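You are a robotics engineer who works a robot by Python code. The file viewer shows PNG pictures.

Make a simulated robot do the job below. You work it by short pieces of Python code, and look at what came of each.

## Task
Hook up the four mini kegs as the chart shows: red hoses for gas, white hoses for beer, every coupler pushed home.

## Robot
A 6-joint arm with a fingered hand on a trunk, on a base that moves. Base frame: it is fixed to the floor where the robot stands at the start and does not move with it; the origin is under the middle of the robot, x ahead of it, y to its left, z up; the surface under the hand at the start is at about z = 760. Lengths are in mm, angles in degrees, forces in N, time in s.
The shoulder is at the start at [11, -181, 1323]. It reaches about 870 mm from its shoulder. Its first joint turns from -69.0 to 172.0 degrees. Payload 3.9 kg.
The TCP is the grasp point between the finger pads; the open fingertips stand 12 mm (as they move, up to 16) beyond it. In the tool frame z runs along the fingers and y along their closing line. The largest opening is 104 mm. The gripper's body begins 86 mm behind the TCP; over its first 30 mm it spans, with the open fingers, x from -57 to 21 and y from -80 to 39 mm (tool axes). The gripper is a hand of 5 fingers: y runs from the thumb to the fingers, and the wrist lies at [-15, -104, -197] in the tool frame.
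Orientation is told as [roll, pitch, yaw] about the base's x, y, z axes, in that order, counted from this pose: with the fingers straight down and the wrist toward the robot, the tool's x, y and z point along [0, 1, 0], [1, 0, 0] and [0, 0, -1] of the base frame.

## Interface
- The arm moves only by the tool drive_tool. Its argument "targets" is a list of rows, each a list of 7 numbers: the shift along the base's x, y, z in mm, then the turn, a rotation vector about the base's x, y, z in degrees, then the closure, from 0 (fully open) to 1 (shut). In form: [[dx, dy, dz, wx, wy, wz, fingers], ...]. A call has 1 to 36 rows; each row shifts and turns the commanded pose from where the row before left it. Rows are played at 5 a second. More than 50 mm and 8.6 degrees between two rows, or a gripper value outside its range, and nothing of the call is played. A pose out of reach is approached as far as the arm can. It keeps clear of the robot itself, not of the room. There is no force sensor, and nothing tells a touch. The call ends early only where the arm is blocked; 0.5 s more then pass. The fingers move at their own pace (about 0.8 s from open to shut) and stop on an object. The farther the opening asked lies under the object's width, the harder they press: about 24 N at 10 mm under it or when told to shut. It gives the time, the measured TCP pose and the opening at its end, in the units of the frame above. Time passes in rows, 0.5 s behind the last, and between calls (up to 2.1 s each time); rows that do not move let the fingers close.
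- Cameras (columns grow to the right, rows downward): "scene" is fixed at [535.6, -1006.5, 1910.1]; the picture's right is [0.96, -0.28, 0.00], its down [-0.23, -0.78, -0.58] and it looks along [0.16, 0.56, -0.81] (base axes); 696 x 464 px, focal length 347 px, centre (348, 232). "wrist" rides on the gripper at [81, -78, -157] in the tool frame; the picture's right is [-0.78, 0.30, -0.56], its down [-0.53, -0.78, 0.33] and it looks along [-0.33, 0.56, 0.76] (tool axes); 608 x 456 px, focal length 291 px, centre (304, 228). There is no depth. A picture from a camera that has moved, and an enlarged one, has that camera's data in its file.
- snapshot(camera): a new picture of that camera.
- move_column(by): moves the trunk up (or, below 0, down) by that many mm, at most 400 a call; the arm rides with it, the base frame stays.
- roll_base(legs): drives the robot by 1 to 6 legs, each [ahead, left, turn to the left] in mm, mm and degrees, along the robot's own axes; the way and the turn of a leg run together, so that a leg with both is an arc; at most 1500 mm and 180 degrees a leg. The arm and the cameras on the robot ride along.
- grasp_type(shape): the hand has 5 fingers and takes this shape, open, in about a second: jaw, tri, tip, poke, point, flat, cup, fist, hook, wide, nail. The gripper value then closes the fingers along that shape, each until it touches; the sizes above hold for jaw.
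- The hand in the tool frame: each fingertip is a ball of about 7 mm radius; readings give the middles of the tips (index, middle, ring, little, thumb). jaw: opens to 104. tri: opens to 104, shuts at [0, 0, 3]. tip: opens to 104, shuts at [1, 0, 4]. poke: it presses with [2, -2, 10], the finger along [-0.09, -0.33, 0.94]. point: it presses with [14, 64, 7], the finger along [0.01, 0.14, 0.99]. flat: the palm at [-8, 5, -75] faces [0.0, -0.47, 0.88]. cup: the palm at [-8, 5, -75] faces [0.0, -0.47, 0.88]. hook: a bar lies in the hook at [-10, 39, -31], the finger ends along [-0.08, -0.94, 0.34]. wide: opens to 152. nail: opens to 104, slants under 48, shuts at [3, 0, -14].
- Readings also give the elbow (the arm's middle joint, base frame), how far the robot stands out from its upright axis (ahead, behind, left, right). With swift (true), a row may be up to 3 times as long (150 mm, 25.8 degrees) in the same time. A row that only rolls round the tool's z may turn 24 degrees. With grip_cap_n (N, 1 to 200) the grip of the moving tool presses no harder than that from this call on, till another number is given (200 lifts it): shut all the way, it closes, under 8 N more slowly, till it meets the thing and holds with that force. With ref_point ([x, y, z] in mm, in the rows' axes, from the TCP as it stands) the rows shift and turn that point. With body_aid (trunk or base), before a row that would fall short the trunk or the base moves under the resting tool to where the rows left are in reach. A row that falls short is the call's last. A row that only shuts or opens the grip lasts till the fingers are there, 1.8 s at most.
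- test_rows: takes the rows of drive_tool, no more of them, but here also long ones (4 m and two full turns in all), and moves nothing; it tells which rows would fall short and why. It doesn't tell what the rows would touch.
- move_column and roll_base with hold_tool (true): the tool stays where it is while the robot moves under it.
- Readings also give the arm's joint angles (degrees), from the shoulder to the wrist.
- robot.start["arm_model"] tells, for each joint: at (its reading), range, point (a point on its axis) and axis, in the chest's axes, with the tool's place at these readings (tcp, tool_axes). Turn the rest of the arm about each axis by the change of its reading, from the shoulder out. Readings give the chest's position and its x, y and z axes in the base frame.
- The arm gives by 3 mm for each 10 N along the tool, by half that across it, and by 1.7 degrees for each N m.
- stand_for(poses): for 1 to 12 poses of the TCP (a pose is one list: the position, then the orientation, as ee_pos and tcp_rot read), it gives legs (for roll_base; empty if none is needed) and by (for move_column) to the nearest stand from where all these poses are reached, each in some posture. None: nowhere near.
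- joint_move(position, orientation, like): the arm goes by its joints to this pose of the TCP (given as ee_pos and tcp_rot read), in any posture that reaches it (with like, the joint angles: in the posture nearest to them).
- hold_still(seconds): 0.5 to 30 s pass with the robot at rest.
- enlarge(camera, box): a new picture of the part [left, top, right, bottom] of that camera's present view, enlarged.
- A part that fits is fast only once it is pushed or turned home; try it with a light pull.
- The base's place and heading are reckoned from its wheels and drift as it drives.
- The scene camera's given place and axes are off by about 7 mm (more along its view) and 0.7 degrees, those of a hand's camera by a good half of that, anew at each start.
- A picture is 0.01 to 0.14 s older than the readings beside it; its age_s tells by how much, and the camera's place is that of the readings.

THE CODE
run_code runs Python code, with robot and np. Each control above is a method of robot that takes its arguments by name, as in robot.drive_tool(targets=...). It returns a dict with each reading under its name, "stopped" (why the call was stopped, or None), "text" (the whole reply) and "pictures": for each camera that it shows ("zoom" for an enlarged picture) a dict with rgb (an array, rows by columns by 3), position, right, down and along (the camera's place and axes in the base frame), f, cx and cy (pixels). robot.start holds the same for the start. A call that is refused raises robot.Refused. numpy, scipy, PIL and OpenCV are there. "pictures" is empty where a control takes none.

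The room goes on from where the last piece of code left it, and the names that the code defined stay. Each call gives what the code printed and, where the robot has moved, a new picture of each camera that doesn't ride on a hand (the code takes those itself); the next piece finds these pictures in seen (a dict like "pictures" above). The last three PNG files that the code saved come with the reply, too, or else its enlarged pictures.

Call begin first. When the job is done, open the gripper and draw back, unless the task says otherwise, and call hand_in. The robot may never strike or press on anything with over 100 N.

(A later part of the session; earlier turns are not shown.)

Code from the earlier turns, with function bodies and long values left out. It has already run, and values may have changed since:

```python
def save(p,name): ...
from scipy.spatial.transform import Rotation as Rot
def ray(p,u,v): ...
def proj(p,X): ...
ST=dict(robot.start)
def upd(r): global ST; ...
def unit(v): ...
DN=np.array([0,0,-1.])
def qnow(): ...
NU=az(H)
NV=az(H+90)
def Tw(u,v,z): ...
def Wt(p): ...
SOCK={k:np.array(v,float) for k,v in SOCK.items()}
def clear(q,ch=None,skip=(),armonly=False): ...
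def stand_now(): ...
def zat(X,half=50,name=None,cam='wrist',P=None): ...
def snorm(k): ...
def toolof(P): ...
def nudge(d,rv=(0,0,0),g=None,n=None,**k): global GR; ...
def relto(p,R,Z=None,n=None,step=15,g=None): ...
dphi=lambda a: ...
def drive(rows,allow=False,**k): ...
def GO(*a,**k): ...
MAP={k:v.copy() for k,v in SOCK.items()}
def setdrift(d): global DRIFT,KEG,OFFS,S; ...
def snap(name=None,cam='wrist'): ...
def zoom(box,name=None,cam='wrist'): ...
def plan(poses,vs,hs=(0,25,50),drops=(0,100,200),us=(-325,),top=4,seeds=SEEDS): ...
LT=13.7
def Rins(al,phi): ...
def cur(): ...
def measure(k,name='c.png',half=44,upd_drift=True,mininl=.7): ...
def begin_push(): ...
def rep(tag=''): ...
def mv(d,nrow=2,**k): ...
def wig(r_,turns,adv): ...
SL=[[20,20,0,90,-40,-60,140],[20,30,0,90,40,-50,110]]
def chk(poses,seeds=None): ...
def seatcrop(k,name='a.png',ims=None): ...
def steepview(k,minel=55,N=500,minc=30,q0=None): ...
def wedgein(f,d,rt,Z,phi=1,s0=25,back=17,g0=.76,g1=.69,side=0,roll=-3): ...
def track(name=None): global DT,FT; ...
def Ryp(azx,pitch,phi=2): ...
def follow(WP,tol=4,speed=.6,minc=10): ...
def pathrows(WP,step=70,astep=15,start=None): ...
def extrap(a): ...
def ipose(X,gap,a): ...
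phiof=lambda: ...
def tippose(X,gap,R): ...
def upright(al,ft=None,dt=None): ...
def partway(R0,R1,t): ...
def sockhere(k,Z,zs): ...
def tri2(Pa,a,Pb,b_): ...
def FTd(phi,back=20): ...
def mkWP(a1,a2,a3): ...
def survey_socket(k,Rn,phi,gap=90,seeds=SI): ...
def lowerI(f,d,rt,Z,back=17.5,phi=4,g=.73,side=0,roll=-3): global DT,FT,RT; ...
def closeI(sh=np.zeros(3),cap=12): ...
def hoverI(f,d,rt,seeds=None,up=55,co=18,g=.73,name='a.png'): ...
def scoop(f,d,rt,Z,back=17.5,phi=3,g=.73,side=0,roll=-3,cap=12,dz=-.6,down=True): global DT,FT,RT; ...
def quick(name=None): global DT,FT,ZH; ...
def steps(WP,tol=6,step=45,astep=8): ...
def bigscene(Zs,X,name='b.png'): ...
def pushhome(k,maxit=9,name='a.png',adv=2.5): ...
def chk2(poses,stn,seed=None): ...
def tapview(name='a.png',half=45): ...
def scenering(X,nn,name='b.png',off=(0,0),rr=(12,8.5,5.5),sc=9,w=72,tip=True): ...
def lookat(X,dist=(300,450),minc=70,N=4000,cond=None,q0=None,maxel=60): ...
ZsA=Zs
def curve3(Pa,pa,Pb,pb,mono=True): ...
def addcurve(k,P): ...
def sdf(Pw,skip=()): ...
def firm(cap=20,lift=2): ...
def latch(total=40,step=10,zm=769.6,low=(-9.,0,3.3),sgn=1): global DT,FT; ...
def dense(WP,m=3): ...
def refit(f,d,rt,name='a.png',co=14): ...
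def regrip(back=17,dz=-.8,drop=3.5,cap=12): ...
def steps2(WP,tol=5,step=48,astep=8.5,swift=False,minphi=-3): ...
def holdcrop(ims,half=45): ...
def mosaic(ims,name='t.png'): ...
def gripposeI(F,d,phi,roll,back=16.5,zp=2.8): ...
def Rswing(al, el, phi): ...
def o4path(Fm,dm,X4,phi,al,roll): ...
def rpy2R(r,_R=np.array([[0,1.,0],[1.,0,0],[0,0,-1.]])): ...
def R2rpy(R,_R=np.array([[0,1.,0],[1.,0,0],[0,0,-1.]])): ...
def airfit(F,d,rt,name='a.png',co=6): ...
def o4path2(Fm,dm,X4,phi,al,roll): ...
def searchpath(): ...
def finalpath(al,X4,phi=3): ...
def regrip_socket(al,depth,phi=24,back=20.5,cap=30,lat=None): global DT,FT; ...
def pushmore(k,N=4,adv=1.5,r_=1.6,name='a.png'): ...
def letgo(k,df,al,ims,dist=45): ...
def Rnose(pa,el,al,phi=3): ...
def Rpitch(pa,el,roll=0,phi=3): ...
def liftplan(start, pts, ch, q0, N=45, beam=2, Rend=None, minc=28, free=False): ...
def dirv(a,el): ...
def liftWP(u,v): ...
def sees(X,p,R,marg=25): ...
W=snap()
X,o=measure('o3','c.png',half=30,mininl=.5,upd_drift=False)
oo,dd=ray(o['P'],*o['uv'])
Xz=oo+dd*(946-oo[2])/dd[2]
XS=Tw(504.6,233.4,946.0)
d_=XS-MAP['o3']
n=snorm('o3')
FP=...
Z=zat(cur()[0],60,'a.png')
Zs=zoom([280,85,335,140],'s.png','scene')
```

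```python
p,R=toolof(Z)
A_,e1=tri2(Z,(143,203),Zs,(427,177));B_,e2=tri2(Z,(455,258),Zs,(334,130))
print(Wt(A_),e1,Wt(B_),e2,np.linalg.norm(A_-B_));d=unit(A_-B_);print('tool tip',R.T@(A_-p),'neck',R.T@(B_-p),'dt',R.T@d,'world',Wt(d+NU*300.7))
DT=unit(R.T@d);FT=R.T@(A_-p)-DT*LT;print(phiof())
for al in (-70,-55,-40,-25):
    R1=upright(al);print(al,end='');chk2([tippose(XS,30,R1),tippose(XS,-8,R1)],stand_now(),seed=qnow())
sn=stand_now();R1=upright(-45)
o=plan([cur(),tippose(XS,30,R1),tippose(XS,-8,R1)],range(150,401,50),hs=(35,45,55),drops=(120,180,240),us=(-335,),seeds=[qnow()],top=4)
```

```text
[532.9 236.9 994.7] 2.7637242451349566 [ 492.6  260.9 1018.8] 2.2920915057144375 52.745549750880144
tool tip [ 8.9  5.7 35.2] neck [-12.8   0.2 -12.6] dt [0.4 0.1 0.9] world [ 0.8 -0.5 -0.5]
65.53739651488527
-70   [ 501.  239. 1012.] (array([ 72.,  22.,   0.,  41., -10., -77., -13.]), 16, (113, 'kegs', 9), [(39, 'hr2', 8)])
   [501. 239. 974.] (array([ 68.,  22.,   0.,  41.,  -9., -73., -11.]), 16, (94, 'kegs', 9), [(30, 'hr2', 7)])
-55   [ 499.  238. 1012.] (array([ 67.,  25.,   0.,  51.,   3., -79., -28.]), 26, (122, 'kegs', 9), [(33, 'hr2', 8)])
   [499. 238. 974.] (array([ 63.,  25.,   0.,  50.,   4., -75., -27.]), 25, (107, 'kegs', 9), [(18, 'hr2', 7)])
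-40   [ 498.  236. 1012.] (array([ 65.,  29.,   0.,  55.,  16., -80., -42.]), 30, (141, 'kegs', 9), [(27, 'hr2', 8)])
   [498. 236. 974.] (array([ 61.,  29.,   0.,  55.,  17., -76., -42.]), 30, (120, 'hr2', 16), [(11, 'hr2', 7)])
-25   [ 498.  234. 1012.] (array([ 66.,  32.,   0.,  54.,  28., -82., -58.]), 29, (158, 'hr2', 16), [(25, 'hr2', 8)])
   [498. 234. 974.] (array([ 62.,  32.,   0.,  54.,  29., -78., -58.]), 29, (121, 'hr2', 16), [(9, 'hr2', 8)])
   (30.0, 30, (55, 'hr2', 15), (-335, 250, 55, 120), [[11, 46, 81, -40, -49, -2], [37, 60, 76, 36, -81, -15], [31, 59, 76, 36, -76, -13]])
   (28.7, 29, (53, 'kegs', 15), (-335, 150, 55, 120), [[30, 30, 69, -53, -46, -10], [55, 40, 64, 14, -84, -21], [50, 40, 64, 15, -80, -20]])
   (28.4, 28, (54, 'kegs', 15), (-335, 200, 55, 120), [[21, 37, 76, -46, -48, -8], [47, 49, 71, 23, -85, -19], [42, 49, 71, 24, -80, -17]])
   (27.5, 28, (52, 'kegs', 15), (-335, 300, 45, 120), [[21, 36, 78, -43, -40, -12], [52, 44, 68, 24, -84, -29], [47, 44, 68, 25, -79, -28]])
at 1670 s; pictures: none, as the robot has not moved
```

```python
R1=upright(-48);p,R=cur();ims=[];holdcrop(ims)
for t,gp in ((.35,38),(.7,26),(1.,16)):
    Rt=partway(R,R1,t);drive(pathrows([tippose(XS,gp,Rt)],step=25,astep=7));Z=holdcrop(ims)
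    if ST['finger_gap']<4.8: break
mosaic(ims);Zs=zoom([290,95,330,135],'s.png','scene');Z=zat(XS+n*12,45,'a.png')
```

```text
t1670.1 gap 8.2 [8.2, 8.1, 3.2] [-8.9, 13.8, 4.1] [1.7, -10.7, 3.4]
t1671.3 gap 5.9 [7.7, 7.3, 2.6] [-9.2, 12.3, 5.0] [2.6, -10.5, 2.8]
t1673.5 gap 5.5 [7.7, 7.3, 2.6] [-9.2, 12.3, 5.0] [2.6, -10.5, 2.8]
t1675.3 gap 4.5 [8.2, 7.6, 3.2] [-10.0, 13.8, 5.4] [2.6, -10.5, 2.8]
at 1675 s; pictures: scene, t.png, s.png, a.png
```

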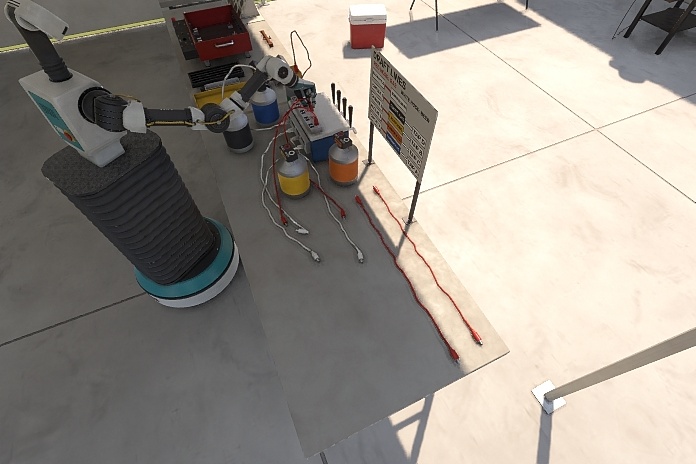

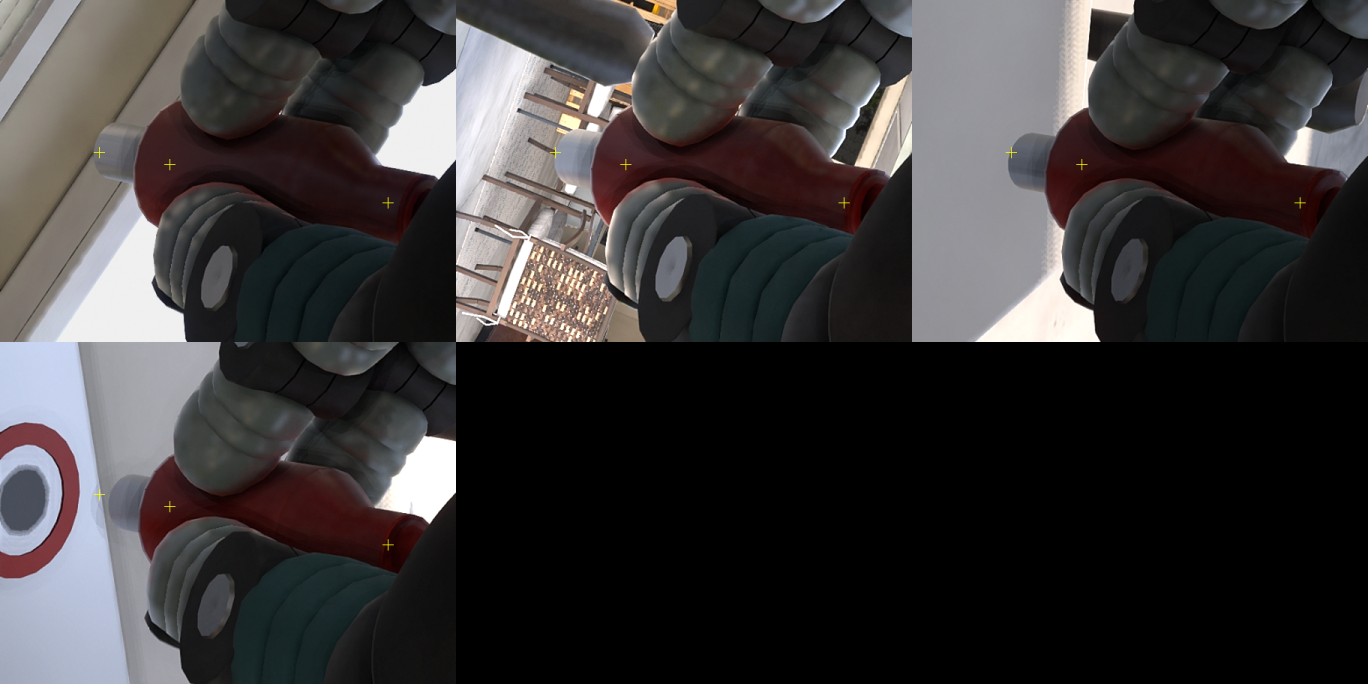

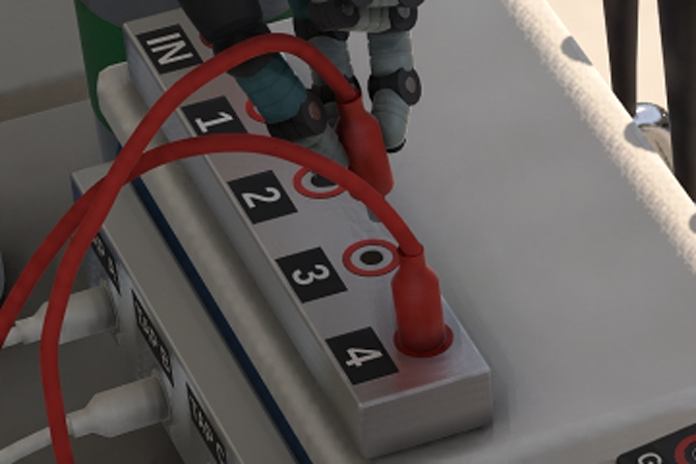

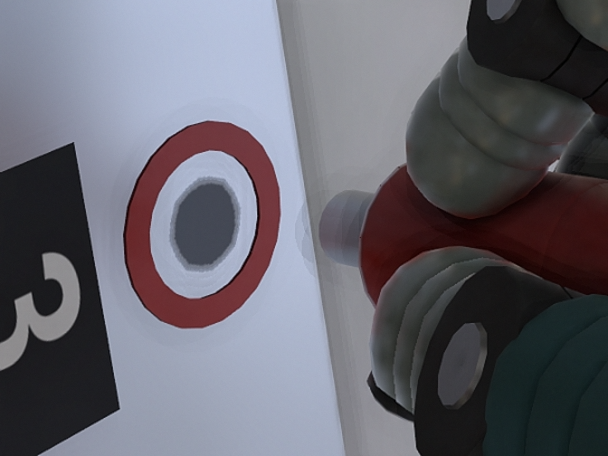

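```python
p,R=toolof(Z)
A_,e1=tri2(Z,(343,226),Zs,(377,215));H_,e3=tri2(Z,(204,225),Zs,(370,258))
Z2=zat(p+R@[0,3,12],45,'a.png');u_,v_=proj(Z2,p+R@(FT-DT*36))
B_,e2=tri2(Z2,(537,252),Zs,(347,99));print((u_,v_))
print('tip',Wt(A_),e1,'neck',Wt(B_),e2,'hole',Wt(H_),e3,'XS',Wt(XS),np.linalg.norm(A_-B_));d=unit(A_-B_)
print('tool tip',R.T@(A_-p),'neck',R.T@(B_-p),'world dir',Wt(d+NU*300.7).round(2),np.degrees(np.arccos(-d[2])),ST['finger_gap'])
```

```text
(np.float64(517.0177594573324), np.float64(296.9261873225091))
tip [508.9 235.6 961.8] 1.2070170994833802 neck [ 504.7  241.7 1011.5] 1.8237664083528342 hole [504.1 235.  944.3] 0.950304590976203 XS [504.6 233.4 946. ] 50.324812050545475
tool tip [ 3.3  8.2 37. ] neck [-10.6   4.  -11.2] world dir [ 0.1 -0.1 -1. ] 8.497640524788917 4.5
at 1675 s; pictures: a.png
```

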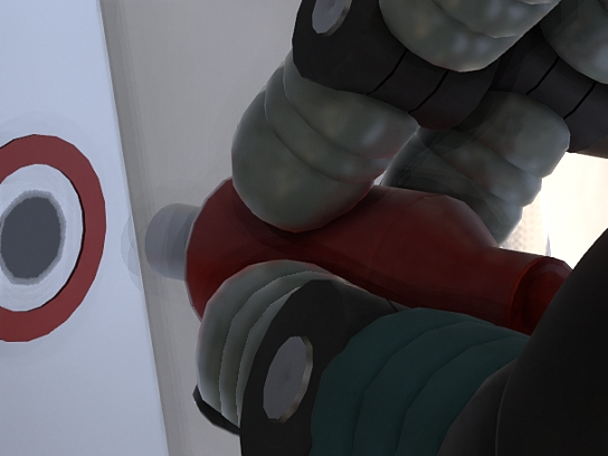

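```python
B_,e2=tri2(Z2,(548,297),Zs,(347,99));d=unit(A_-B_);print(Wt(B_),e2,Wt(d+NU*300.7).round(2),np.degrees(np.arccos(-d[2])))
DT=unit(R.T@d);FT=R.T@(A_-p)-DT*LT;XS=H_.copy()
Rn=Rot.align_vectors([-n],[R@DT])[0].as_matrix()@R
chk([tippose(XS,3,Rn)])
relto(*tippose(XS,3.5,Rn),Z,step=8);print(ST['finger_gap'])
Zs=zoom([298,103,322,127],'s.png','scene');Z=zat(XS+n*8,45,'a.png')
```

```text
[ 503.4  238.3 1013.6] 1.0640347950375935 [ 0.1 -0.1 -1. ] 6.738113488699292
   (array([ 69.,  28.,   0.,  45.,  13., -79., -35.]), 20, (133, 'kegs', 9), [(15, 'hr2', 8), (49, 'plo4', 8)])
4.5
at 1676 s; pictures: scene, s.png, a.png
```

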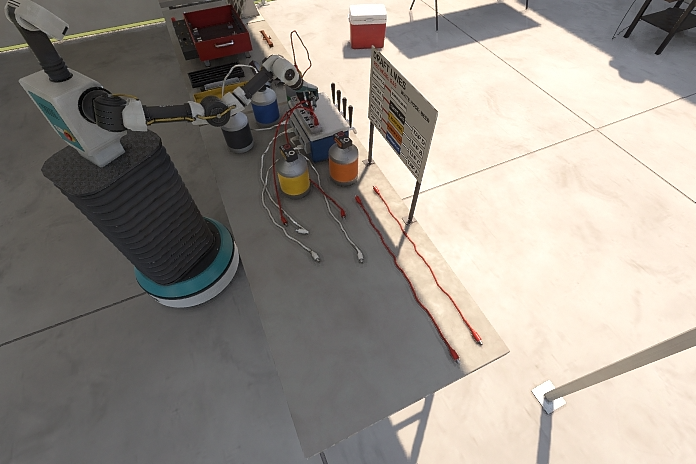

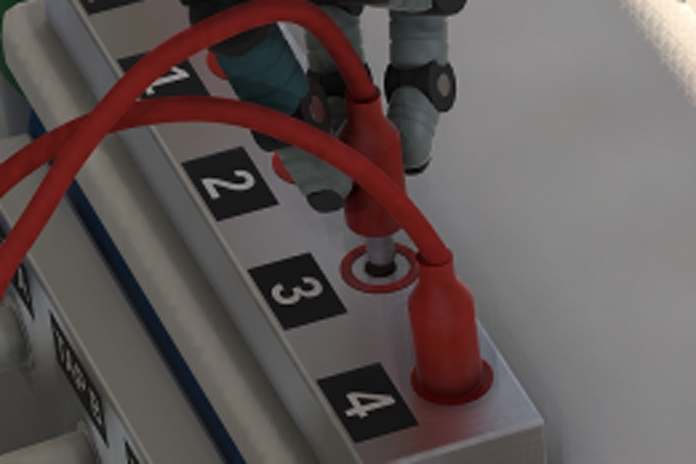

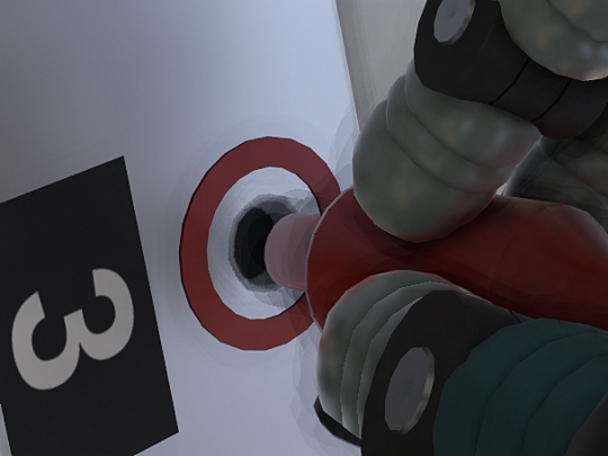

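```python
begin_push();ims=[]
for i in range(4):
    mv(-n*3.0);g_,df,sd=rep();seatcrop('o3',ims=ims)
    if df>2.8: break
mosaic(ims[-3:],'a.png');Zs=zoom([298,103,322,127],'s.png','scene')
```

```text
tip 0.6 deficit 0.6 side [-1.3 -0.5  0. ] lat [ 0.4 -2.7  0. ] gap 5.0 idx [8.2 7.6 3.2] th [  2.6 -10.5   2.8]
   tip -3.4 deficit -0.4 side [-1.2  0.2  0. ] lat [ 0.5 -2.1  0. ] gap 3.9 idx [9.2 6.9 3.4] th [ 2.9 -9.6  3.7]
   tip -4.2 deficit 1.9 side [-0.6 -0.6  0. ] lat [ 1.2 -2.8  0. ] gap 4.2 idx [7.9 5.7 3.1] th [ 3.2 -9.4  3.4]
   tip -6.8 deficit 2.3 side [-0.7  0.3  0. ] lat [ 1.1 -1.9  0. ] gap 4.9 idx [7.9 5.7 3.1] th [ 3.2 -9.4  3.4]
at 1682 s; pictures: scene, a.png, s.png
```

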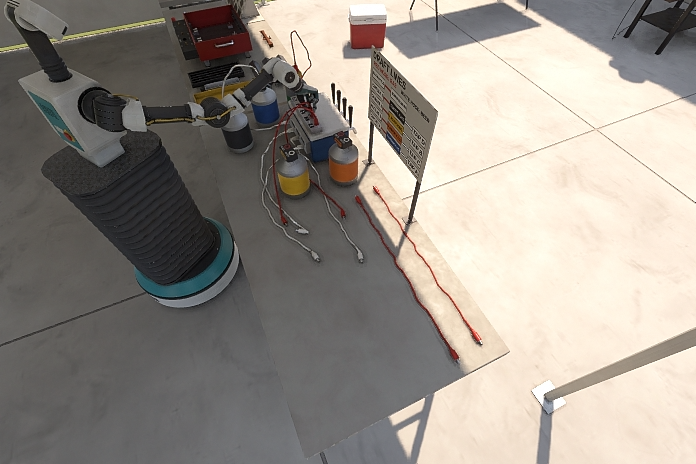

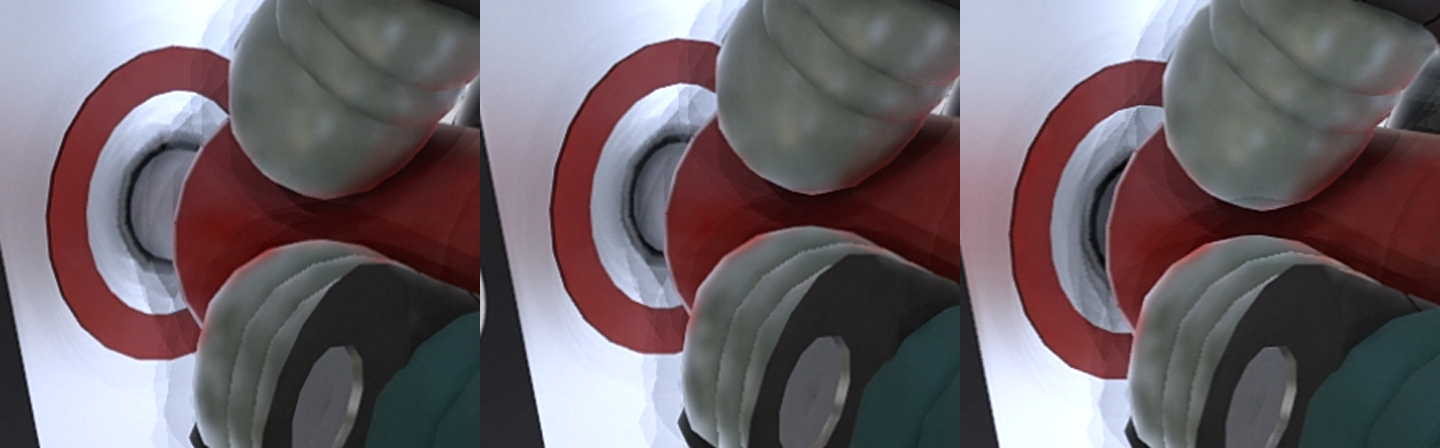

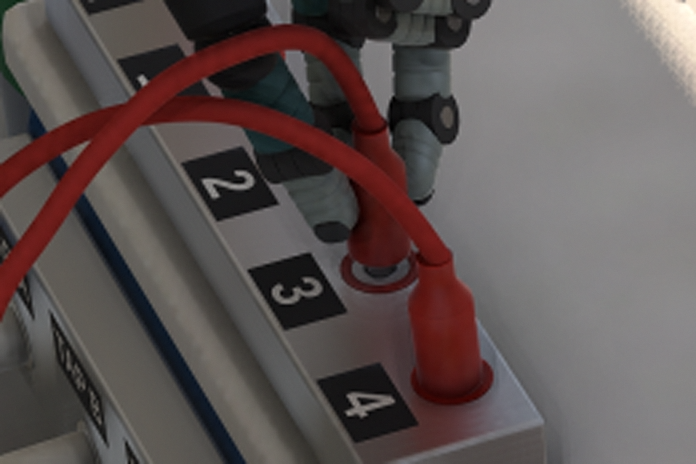

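```python
wig(1.0,1,2.0);rep();wig(1.0,1,1.5);g_,df,sd=rep()
XS=Tw(504.5,233.6,946.0)
Zs=zoom([298,103,322,127],'s.png','scene');seatcrop('o3','a.png')
Rn=Rins(-45,24);pt=XS+n*(LT-8)-Rn@FTd(24,20.5);chk(dense([cur(),(pt,Rn)],4))
```

```text
tip -8.7 deficit 2.4 side [-1.3  0.8  0. ] lat [ 0.6 -1.3  0. ] gap 4.9 idx [7.9 5.7 3.1] th [ 3.3 -9.7  2.6]
   tip -9.2 deficit 3.4 side [-1.2  1.2  0. ] lat [ 0.7 -0.9  0. ] gap 4.9 idx [7.9 5.7 3.1] th [ 3.3 -9.7  2.6]
   (array([ 68.,  28.,   0.,  44.,  13., -77., -36.]), 19, (122, 'hr2', 16), [(16, 'hr2', 8), (42, 'man', 9)])
   (array([ 58.,  26.,   0.,  58.,   6., -75., -35.]), 33, (103, 'kegs', 9), [(10, 'hr2', 7), (40, 'man', 9)])
   (array([ 50.,  25.,   0.,  66.,  -3., -68., -35.]), 32, (88, 'kegs', 11), [(9, 'hr2', 7), (37, 'man', 9)])
   (array([ 44.,  23.,   0.,  70., -13., -59., -34.]), 30, (63, 'kegs', 12), [(8, 'hr2', 7), (33, 'man', 9)])
   (array([ 39.,  21.,   0.,  71., -26., -49., -30.]), 28, (47, 'kegs', 12), [(14, 'hr2', 7), (28, 'man', 9)])
at 1685 s; pictures: scene, s.png, a.png
```

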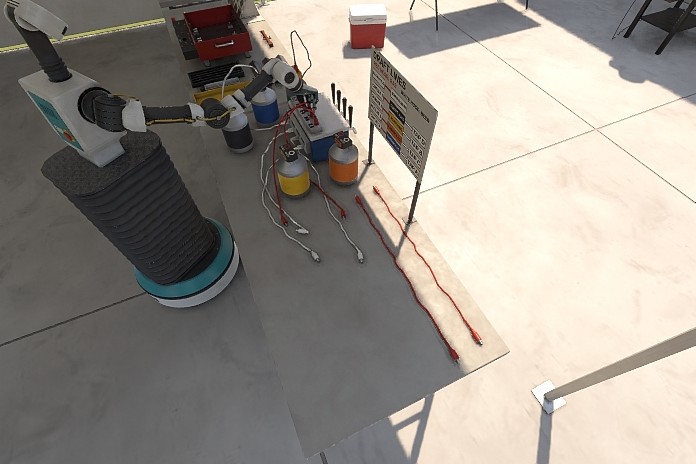

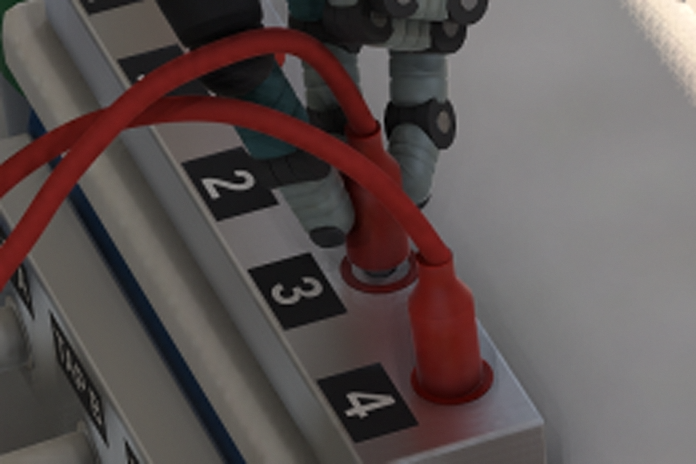

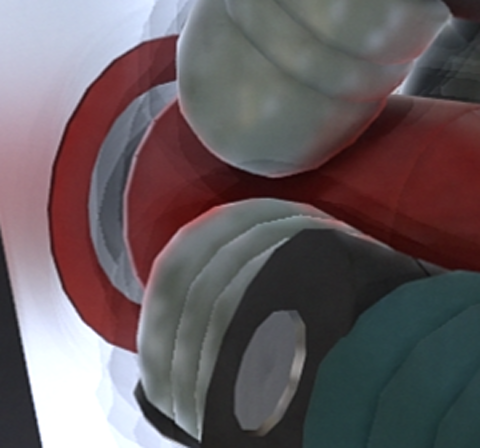

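```python
mv(n*2.5)
regrip_socket(-45,8.0,lat=True)
seatcrop('o3','a.png');Zs=zoom([298,103,322,127],'s.png','scene');Z=zat(cur()[0],55,'w.png')
```

```text
(array([ 39.,  21.,   0.,  70., -26., -49., -30.]), 28, (46, 'kegs', 12), [(14, 'hr2', 7), (28, 'man', 9)])
   (array([ 39.,  21.,   0.,  70., -26., -48., -30.]), 27, (46, 'kegs', 12), [(15, 'hr2', 2), (22, 'man', 9)])
  fine [1.  0.9 1.3] [ 0.2  0.3 -0.3]
regripped 9.9 [9.2, 10.1, 4.7] [-9.0, 7.1, 4.8] [0.1, -17.0, 2.8]
at 1695 s; pictures: scene, a.png, s.png, w.png
```

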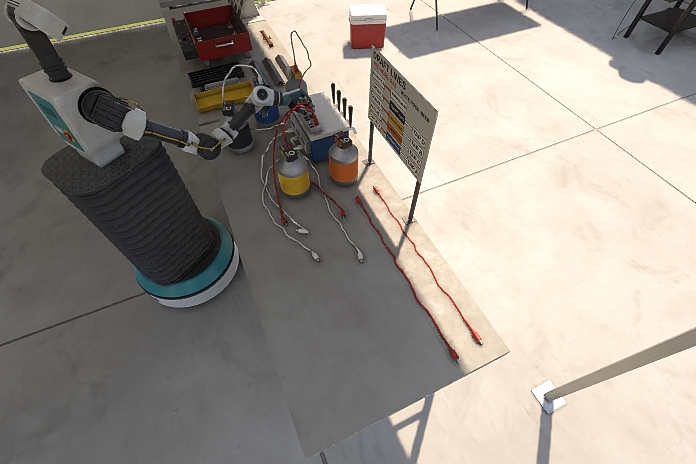

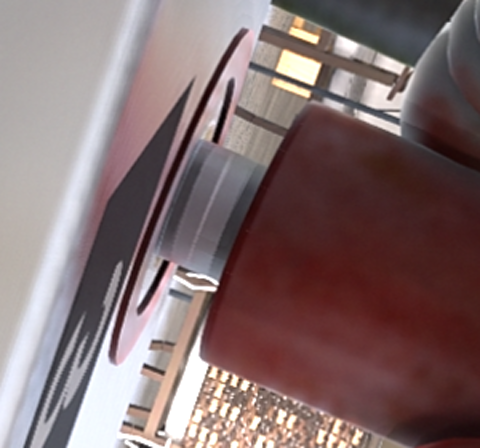

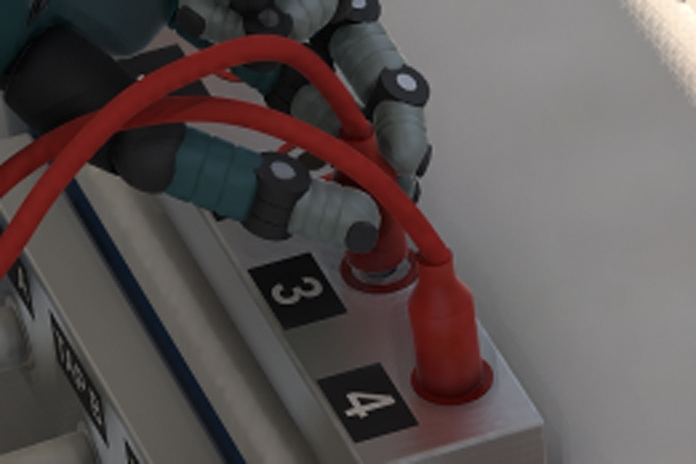

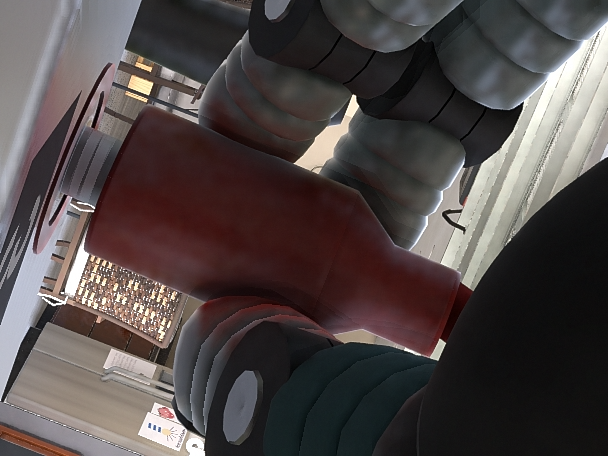

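```python
p,R=cur();nudge(-R[:,1]*1.5,n=2);FT=FT+[0,-2,0]
g_,df=pushhome('o3',maxit=8);g_,df=pushmore('o3',3)
```

```text
start tip -7.5 deficit -0.3 side [ 0.1 -0.5  0. ] lat [-2.9 -3.   0. ] gap 8.9 idx [ 2.1 10.5  3.4] th [  0.1 -15.5   2. ]
   tip -6.6 deficit 3.0 side [ 2.7 -0.7  0. ] lat [ 0.2 -3.   0. ] gap 5.2 idx [ 6.7 11.2  3.8] th [ -2.3 -12.2   1.7]
   tip -6.2 deficit 6.0 side [ 2.9 -0.6  0. ] lat [ 0.6 -2.8  0. ] gap 1.7 idx [10.2  9.8  5. ] th [ -2.6 -10.8   2.3]
   tip -6.7 deficit 8.0 side [ 3.9 -0.6  0. ] lat [ 1.7 -2.7  0. ] gap 2.3 idx [11.6 10.   5.3] th [ -2.6 -10.8   2.3]
   tip -7.3 deficit 8.3 side [ 3.8 -1.7  0. ] lat [ 1.6 -3.9  0. ] gap 2.3 idx [11.8 11.2  5.3] th [ -1.8 -10.3   1.3]
   tip -7.6 deficit 9.1 side [ 4.  -1.8  0. ] lat [ 1.8 -4.   0. ] gap 2.1 idx [11.8 11.2  5.3] th [ -3.  -10.2   1.5]
   tip -7.6 deficit 9.1 side [ 4.3 -2.3  0. ] lat [ 2.1 -4.6  0. ] gap 2.1 idx [11.8 11.2  5.3] th [-3.1 -8.7  0. ]
   tip -7.8 deficit 8.9 side [ 3.7 -2.8  0. ] lat [ 1.5 -5.1  0. ] gap 2.0 idx [11.4 10.7  6.1] th [-3.1 -8.7  0. ]
   tip -8.3 deficit 9.3 side [ 3.6 -2.6  0. ] lat [ 1.4 -4.8  0. ] gap 2.0 idx [11.4 10.7  6.1] th [-3.1 -8.7  0. ]
   tip -8.4 deficit 10.7 side [ 4.6 -3.6  0. ] lat [ 2.5 -5.8  0. ] gap 2.0 idx [11.4 10.7  6.1] th [-3.1 -8.7  0. ]
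at 1713 s; pictures: scene, a.png
```

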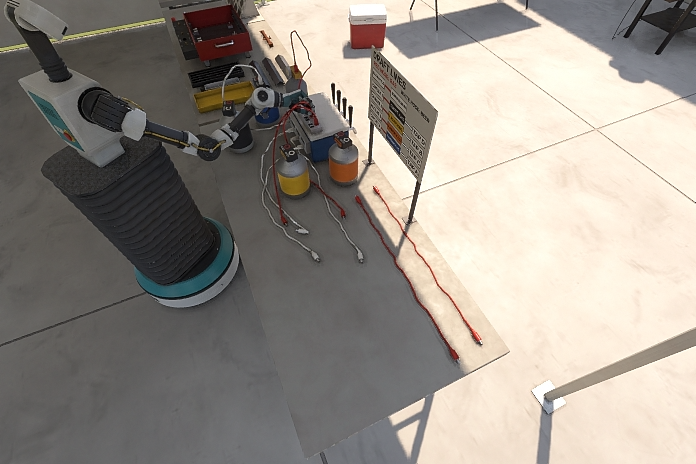

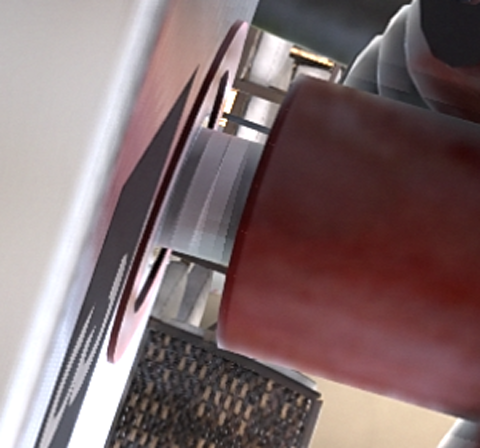

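```python
mv(n*9,3);nudge([0,0,0],g=.76)
XS=Tw(500.2,233.3,946.0);Rn=Rins(-45,20);ft=FTd(20,20);ft[1]=0;pt=XS+n*(LT-8)-Rn@ft
relto(pt,Rn,step=4)
F3,d3,Z=airfit(XS+n*(LT-8),DN,4.0,co=4);print('want tool',ft,ST['fingertips']);Zs=zoom([298,103,322,127],'s.png','scene')
```

```text
[503.9 235.2 952.1] -13.3 -86.2 0.7 tool [17.6  2.  10.1]
[503.8 235.2 952.1] -13.7 -86.2 0.7 tool [17.6  2.  10.1]
[503.8 235.3 952.1] -13.6 -86.2 0.7 tool [17.6  2.  10. ]
want tool [18.8  0.   9.8] [[8.2, 19.7, 3.7], [-9.0, 20.0, 3.7], [-25.8, -7.9, -55.6], [-35.6, -8.3, -62.3], [-1.4, -21.4, 3.0]]
at 1716 s; pictures: scene, a.png, s.png
```

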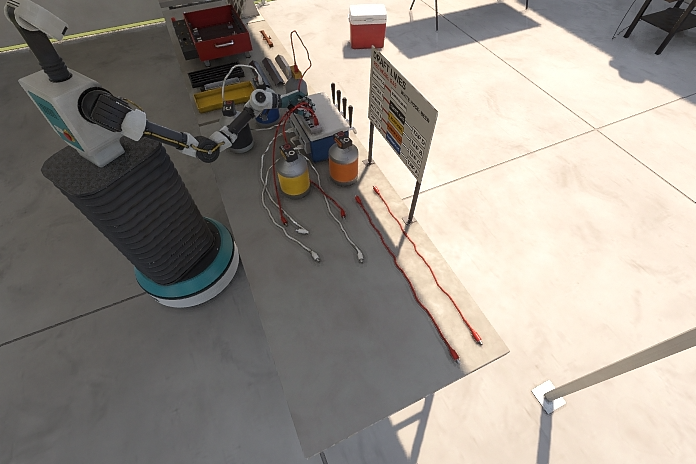

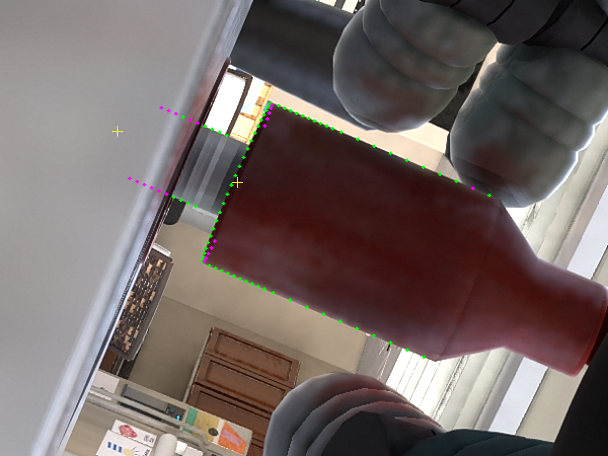

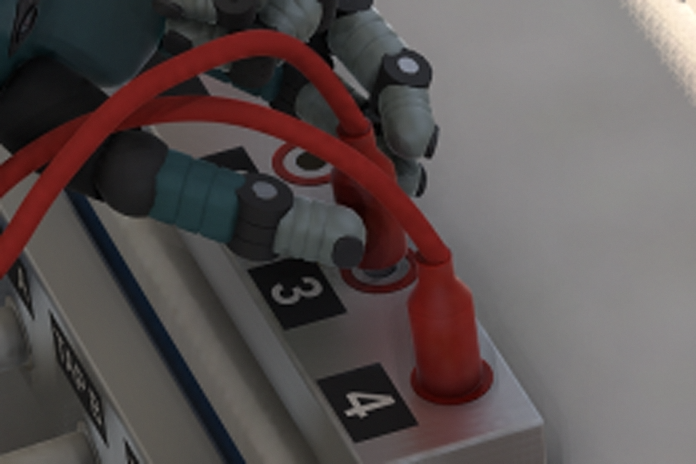

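```python
p,R=toolof(Z);pc=F3-d3*19.5;e=R.T@(pc-p)-[0,0,3.6];print(e);nudge(R@e,n=2)
nudge([0,0,0],g=1.,grip_cap_n=30);print(ST['finger_gap'],ST['fingertips'][0],ST['fingertips'][1],ST['fingertips'][4])
FT,DT=np.array([0,0,3.6])+19.5*dphi(20),dphi(20);XS=np.array([F3[0],F3[1],946.]);quick('b.png')
begin_push();rep()
for i in range(2): wig(1.2,1,2.0);g_,df,sd=rep()
seatcrop('o3','a.png')
```

```text
[-0.4  1.4 -1.2]
12.5 [8.9, 13.9, 4.0] [-10.0, 11.9, 3.1] [0.3, -13.0, 2.6]
t1717.8 quick F [17.9  1.8 10.5] phi 24.0 yaw 0.3 pinch [0.  1.6 2.6] score 0.59 gap 12.5
   tip -7.2 deficit -0.2 side [0.2 0.4 0. ] lat [ 0.5 -0.9  0. ] gap 12.2 idx [ 9.2 13.2  2.8] th [  0.1 -11.4   2.5]
   tip -7.3 deficit 1.7 side [0.9 0.1 0. ] lat [ 1.3 -1.1  0. ] gap 12.3 idx [ 9.2 13.2  2.8] th [ -1.1 -11.3   1.7]
   tip -7.0 deficit 4.0 side [ 0.5 -0.   0. ] lat [ 1.  -1.2  0. ] gap 11.8 idx [ 8.3 12.8  4. ] th [ -0.7 -12.2   1.6]
at 1723 s; pictures: scene, b.png, a.png
```

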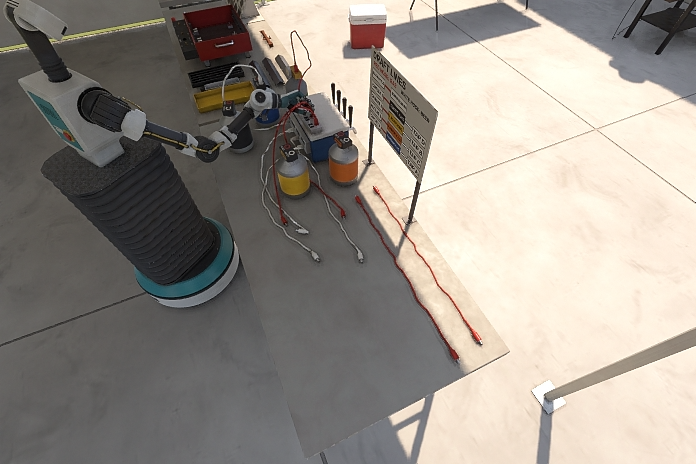

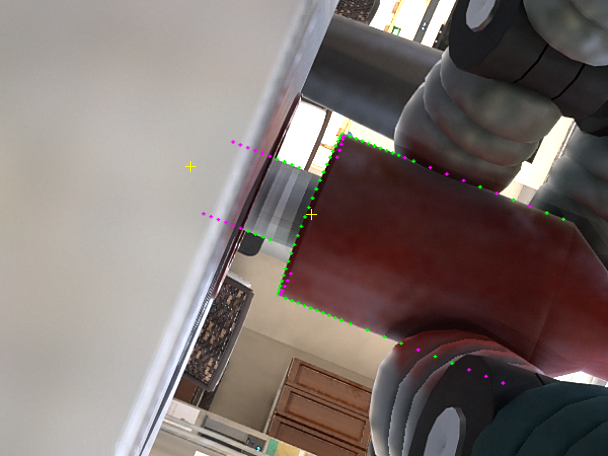

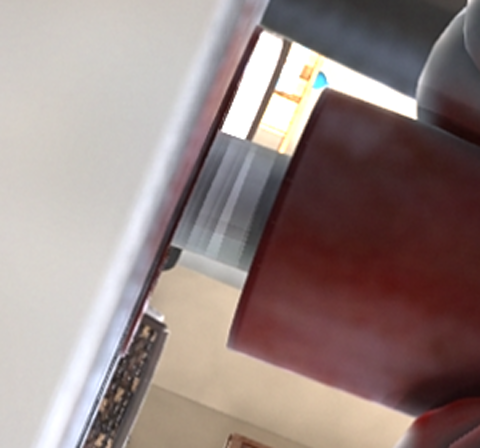

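```python
def pushloop(k,N=10,name='a.png'):
    ims=[];g_,df,sd=rep('now');g0=g_
    for i in range(N):
        wig(1.3 if df<6 else 1.8,1,2.0 if df<5.5 else (1.3 if df<8 else .5));g_,df,sd=rep();seatcrop(k,ims=ims)
        if df>9.6 or np.linalg.norm(sd)>3.2 or ST['finger_gap']<7.5: break
    mosaic(ims[-3:],name);return g_,df
g_,df=pushloop('o3',7)
```

```text
now tip -7.0 deficit 4.0 side [ 0.5 -0.   0. ] lat [ 1.  -1.2  0. ] gap 11.8 idx [ 8.3 12.8  4. ] th [ -0.7 -12.2   1.6]
   tip -7.4 deficit 5.6 side [0.5 0.6 0. ] lat [ 1.1 -0.7  0. ] gap 11.7 idx [ 8.3 12.8  4. ] th [ -0.9 -13.8   1.4]
   tip -8.7 deficit 5.6 side [-0.6 -0.9  0. ] lat [-0. -2.  0.] gap 11.8 idx [ 6.7 12.2  4. ] th [ -1.1 -11.7   1.6]
   tip -9.1 deficit 6.5 side [-0.5 -0.5  0. ] lat [ 0.2 -1.7  0. ] gap 11.6 idx [ 6.7 12.2  4. ] th [ -1.5 -13.2   2.4]
   tip -8.6 deficit 8.3 side [1.  0.7 0. ] lat [ 1.8 -0.6  0. ] gap 11.9 idx [ 7.6 12.7  2.6] th [ -1.5 -13.2   2.4]
   tip -10.3 deficit 7.1 side [0.1 1.2 0. ] lat [ 0.9 -0.2  0. ] gap 11.6 idx [ 8.6 12.5  2.8] th [ -1.4 -13.2   3.2]
   tip -10.3 deficit 8.4 side [0.5 1.  0. ] lat [ 1.3 -0.2  0. ] gap 11.7 idx [ 8.6 12.5  2.8] th [ -1.4 -13.2   3.2]
   tip -10.5 deficit 8.7 side [0.1 0.7 0. ] lat [ 0.9 -0.6  0. ] gap 11.8 idx [ 8.9 11.8  3.2] th [ -0.3 -13.    2. ]
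at 1734 s; pictures: scene, a.png
```

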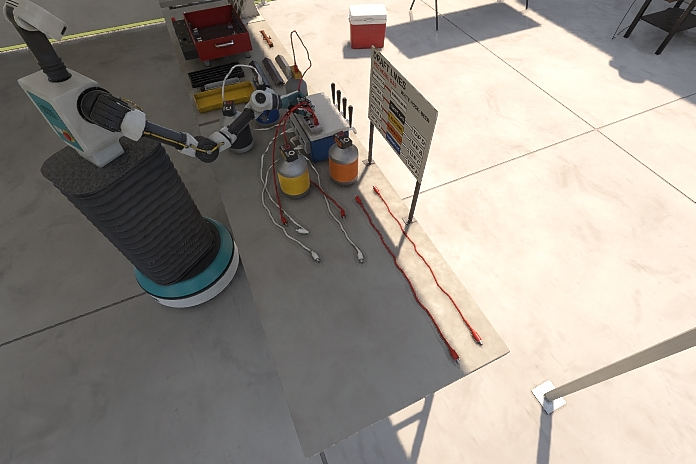

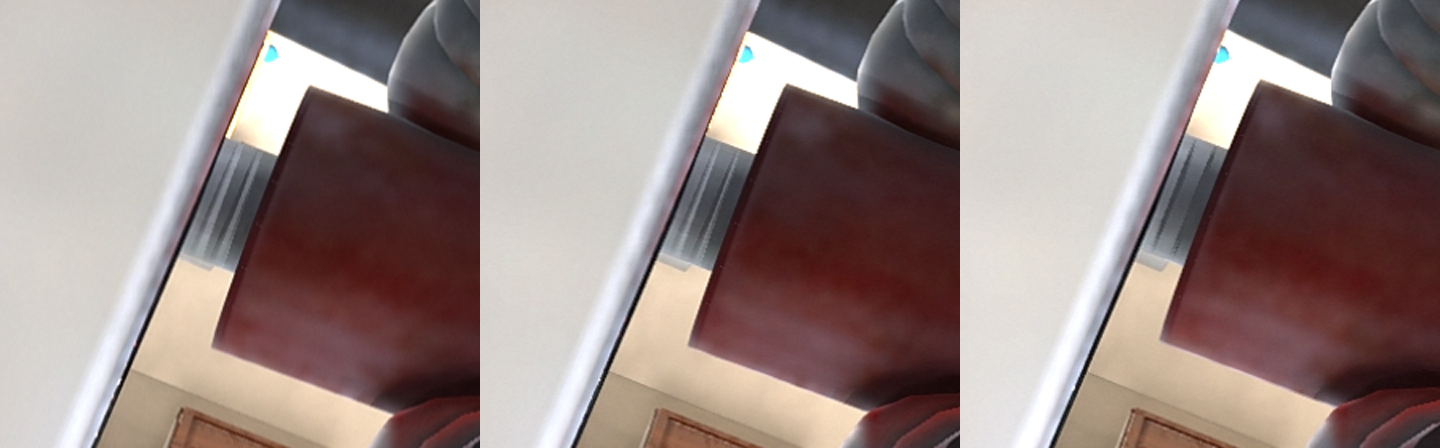

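```python
def pushloop2(k,N=8,r_=2.2,lim=8.6,name='a.png'):
    ims=[];g_,df,sd=rep('now')
    for i in range(N):
        wig(r_,1,float(np.clip(lim+.6-df,0,1.8)));g_,df,sd=rep();seatcrop(k,ims=ims)
        if np.linalg.norm(sd)>3.2 or ST['finger_gap']<7.5: break
    mosaic(ims[-3:],name);return g_,df
g_,df=pushloop2('o3',7);Zs=scenering(XS,n,'s.png',rr=(),w=64,sc=8,tip=False)
```

```text
now tip -10.5 deficit 8.7 side [0.1 0.7 0. ] lat [ 0.9 -0.6  0. ] gap 11.8 idx [ 8.9 11.8  3.2] th [ -0.3 -13.    2. ]
   tip -10.7 deficit 9.0 side [1.3 0.5 0. ] lat [ 2.1 -0.7  0. ] gap 11.7 idx [ 8.9 11.8  3.2] th [ -0.3 -13.    2. ]
   tip -11.9 deficit 8.0 side [ 1.3 -0.6  0. ] lat [ 2.1 -1.9  0. ] gap 11.7 idx [ 8.9 11.8  3.2] th [ -0.3 -13.    2. ]
   tip -13.5 deficit 7.6 side [1.1 0.2 0. ] lat [ 1.9 -1.1  0. ] gap 11.6 idx [ 8.9 11.8  3.2] th [  0.9 -14.6   2.8]
   tip -14.6 deficit 8.1 side [ 0.7 -0.6  0. ] lat [ 1.5 -1.9  0. ] gap 11.7 idx [ 6.7 12.2  3.2] th [  0.  -14.1   2.3]
   tip -16.3 deficit 7.6 side [ 1.3 -0.   0. ] lat [ 2.1 -1.2  0. ] gap 11.6 idx [ 7.9 12.2  2.4] th [ -2.  -13.1   2.2]
   tip -15.5 deficit 9.9 side [ 1.4 -0.5  0. ] lat [ 2.4 -1.9  0. ] gap 11.4 idx [ 7.7 12.7  2.9] th [ -1.3 -12.6   1.5]
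   tip -15.9 deficit 9.5 side [ 1.  -0.6  0. ] lat [ 2. -2.  0.] gap 11.3 idx [ 7.6 13.   3.2] th [ -1.3 -12.6   1.5]
px per mm: u [ 9.8 -2.8] v [-3.8 -6. ] z [-1.  -9.1]
at 1746 s; pictures: scene, a.png, s.png
```

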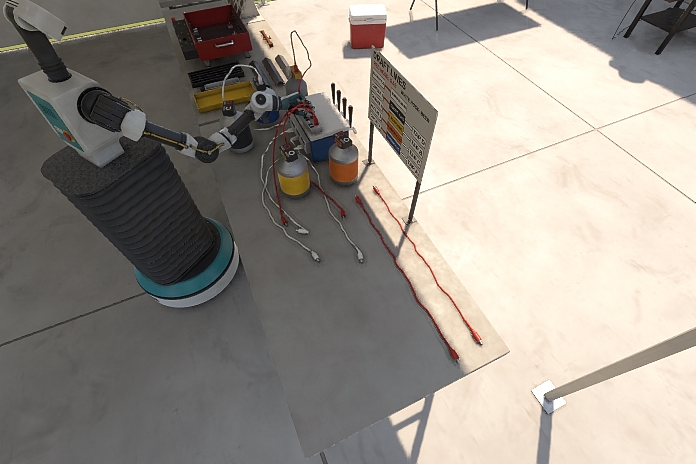

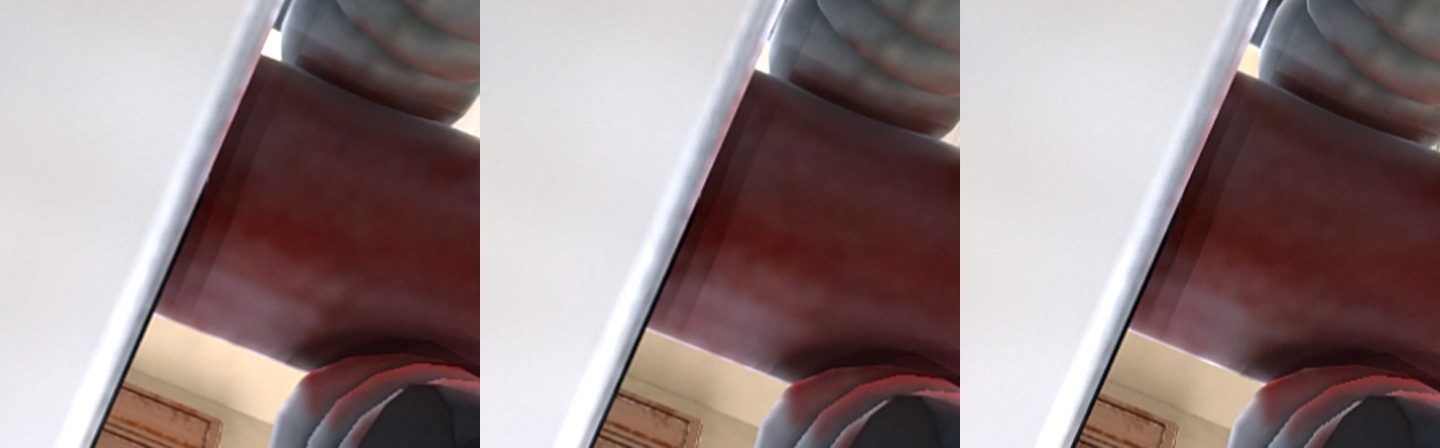

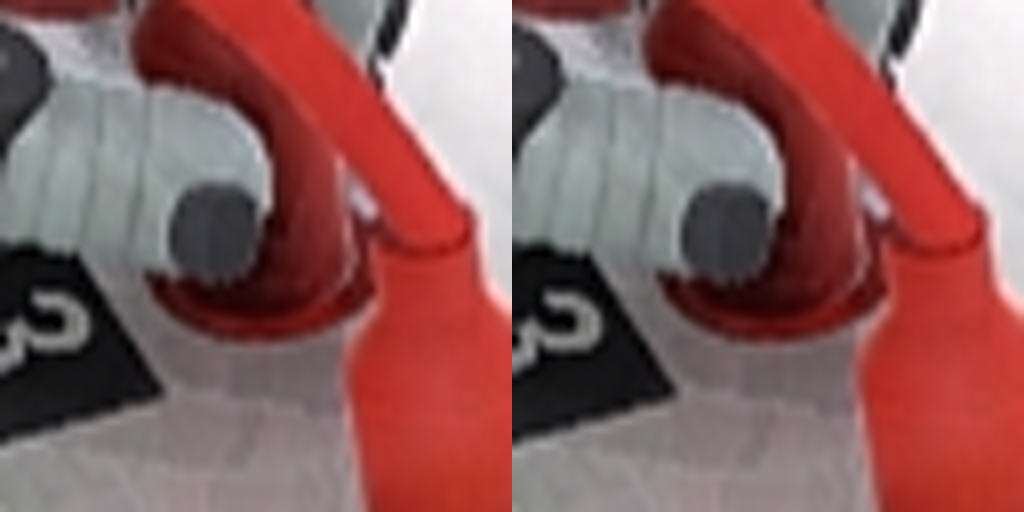

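```python
ims=[];letgo('o3',df,-45,ims,dist=50)
p,R=cur();GO(p+NV*30-NU*10+[0,0,14],R,step=15)
ims=[];seatcrop('o3',ims=ims);seatcrop('o4',ims=ims);mosaic(ims,'a.png');Zs=zoom([240,70,380,270],'s.png','scene')
```

```text
t 1750.6 pos [704.4, 404.3, 983.9] rot [-70.3, 0.1, 53.0] gap 31.5 q [36.3, 10.7, 0.0, 78.5, -40.0, -53.4, -30.5] base [-80.3, 297.8, 43.2] stop None
at 1751 s; pictures: scene, a.png, s.png
```

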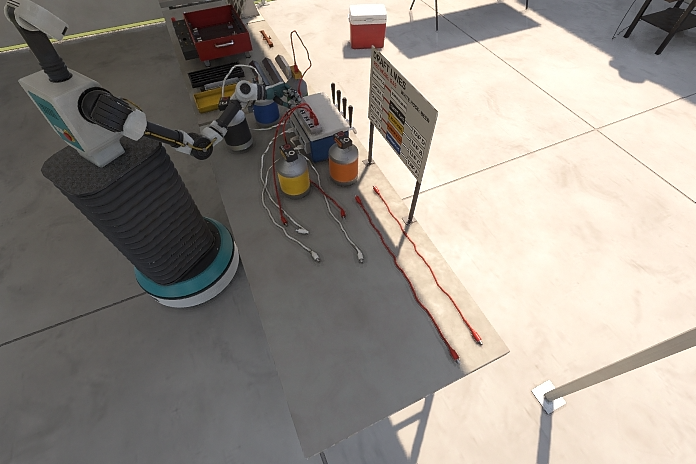

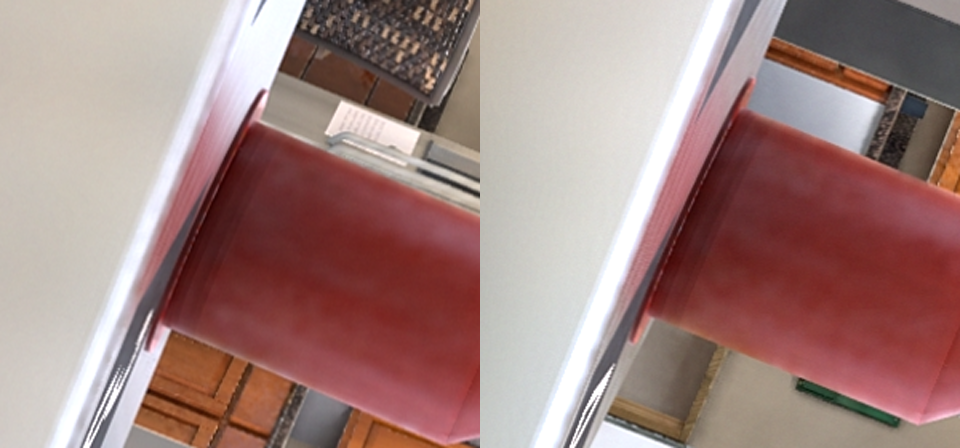

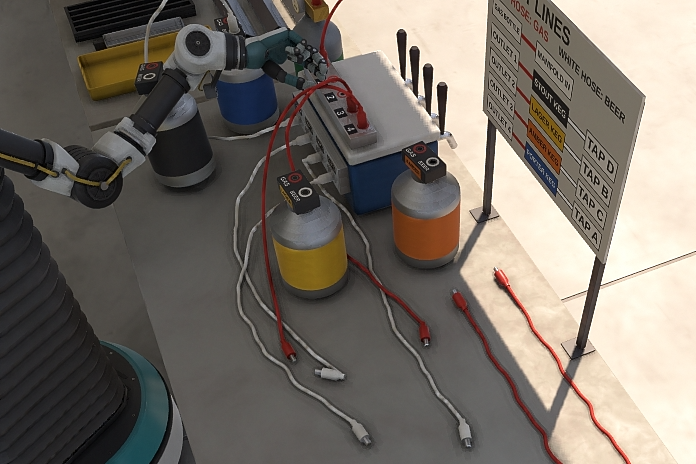

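```python
print(clear(qnow()),clear(qnow(),armonly=True));Zs=zoom([205,80,275,160],'s.png','scene')
Za=zoom([190,20,370,140],'a.png','scene');save(ZsA,'w.png')
```

```text
(-19, 'kegs', 30) (-19, 'kegs', 13)
at 1751 s; pictures: s.png, a.png, w.png
```

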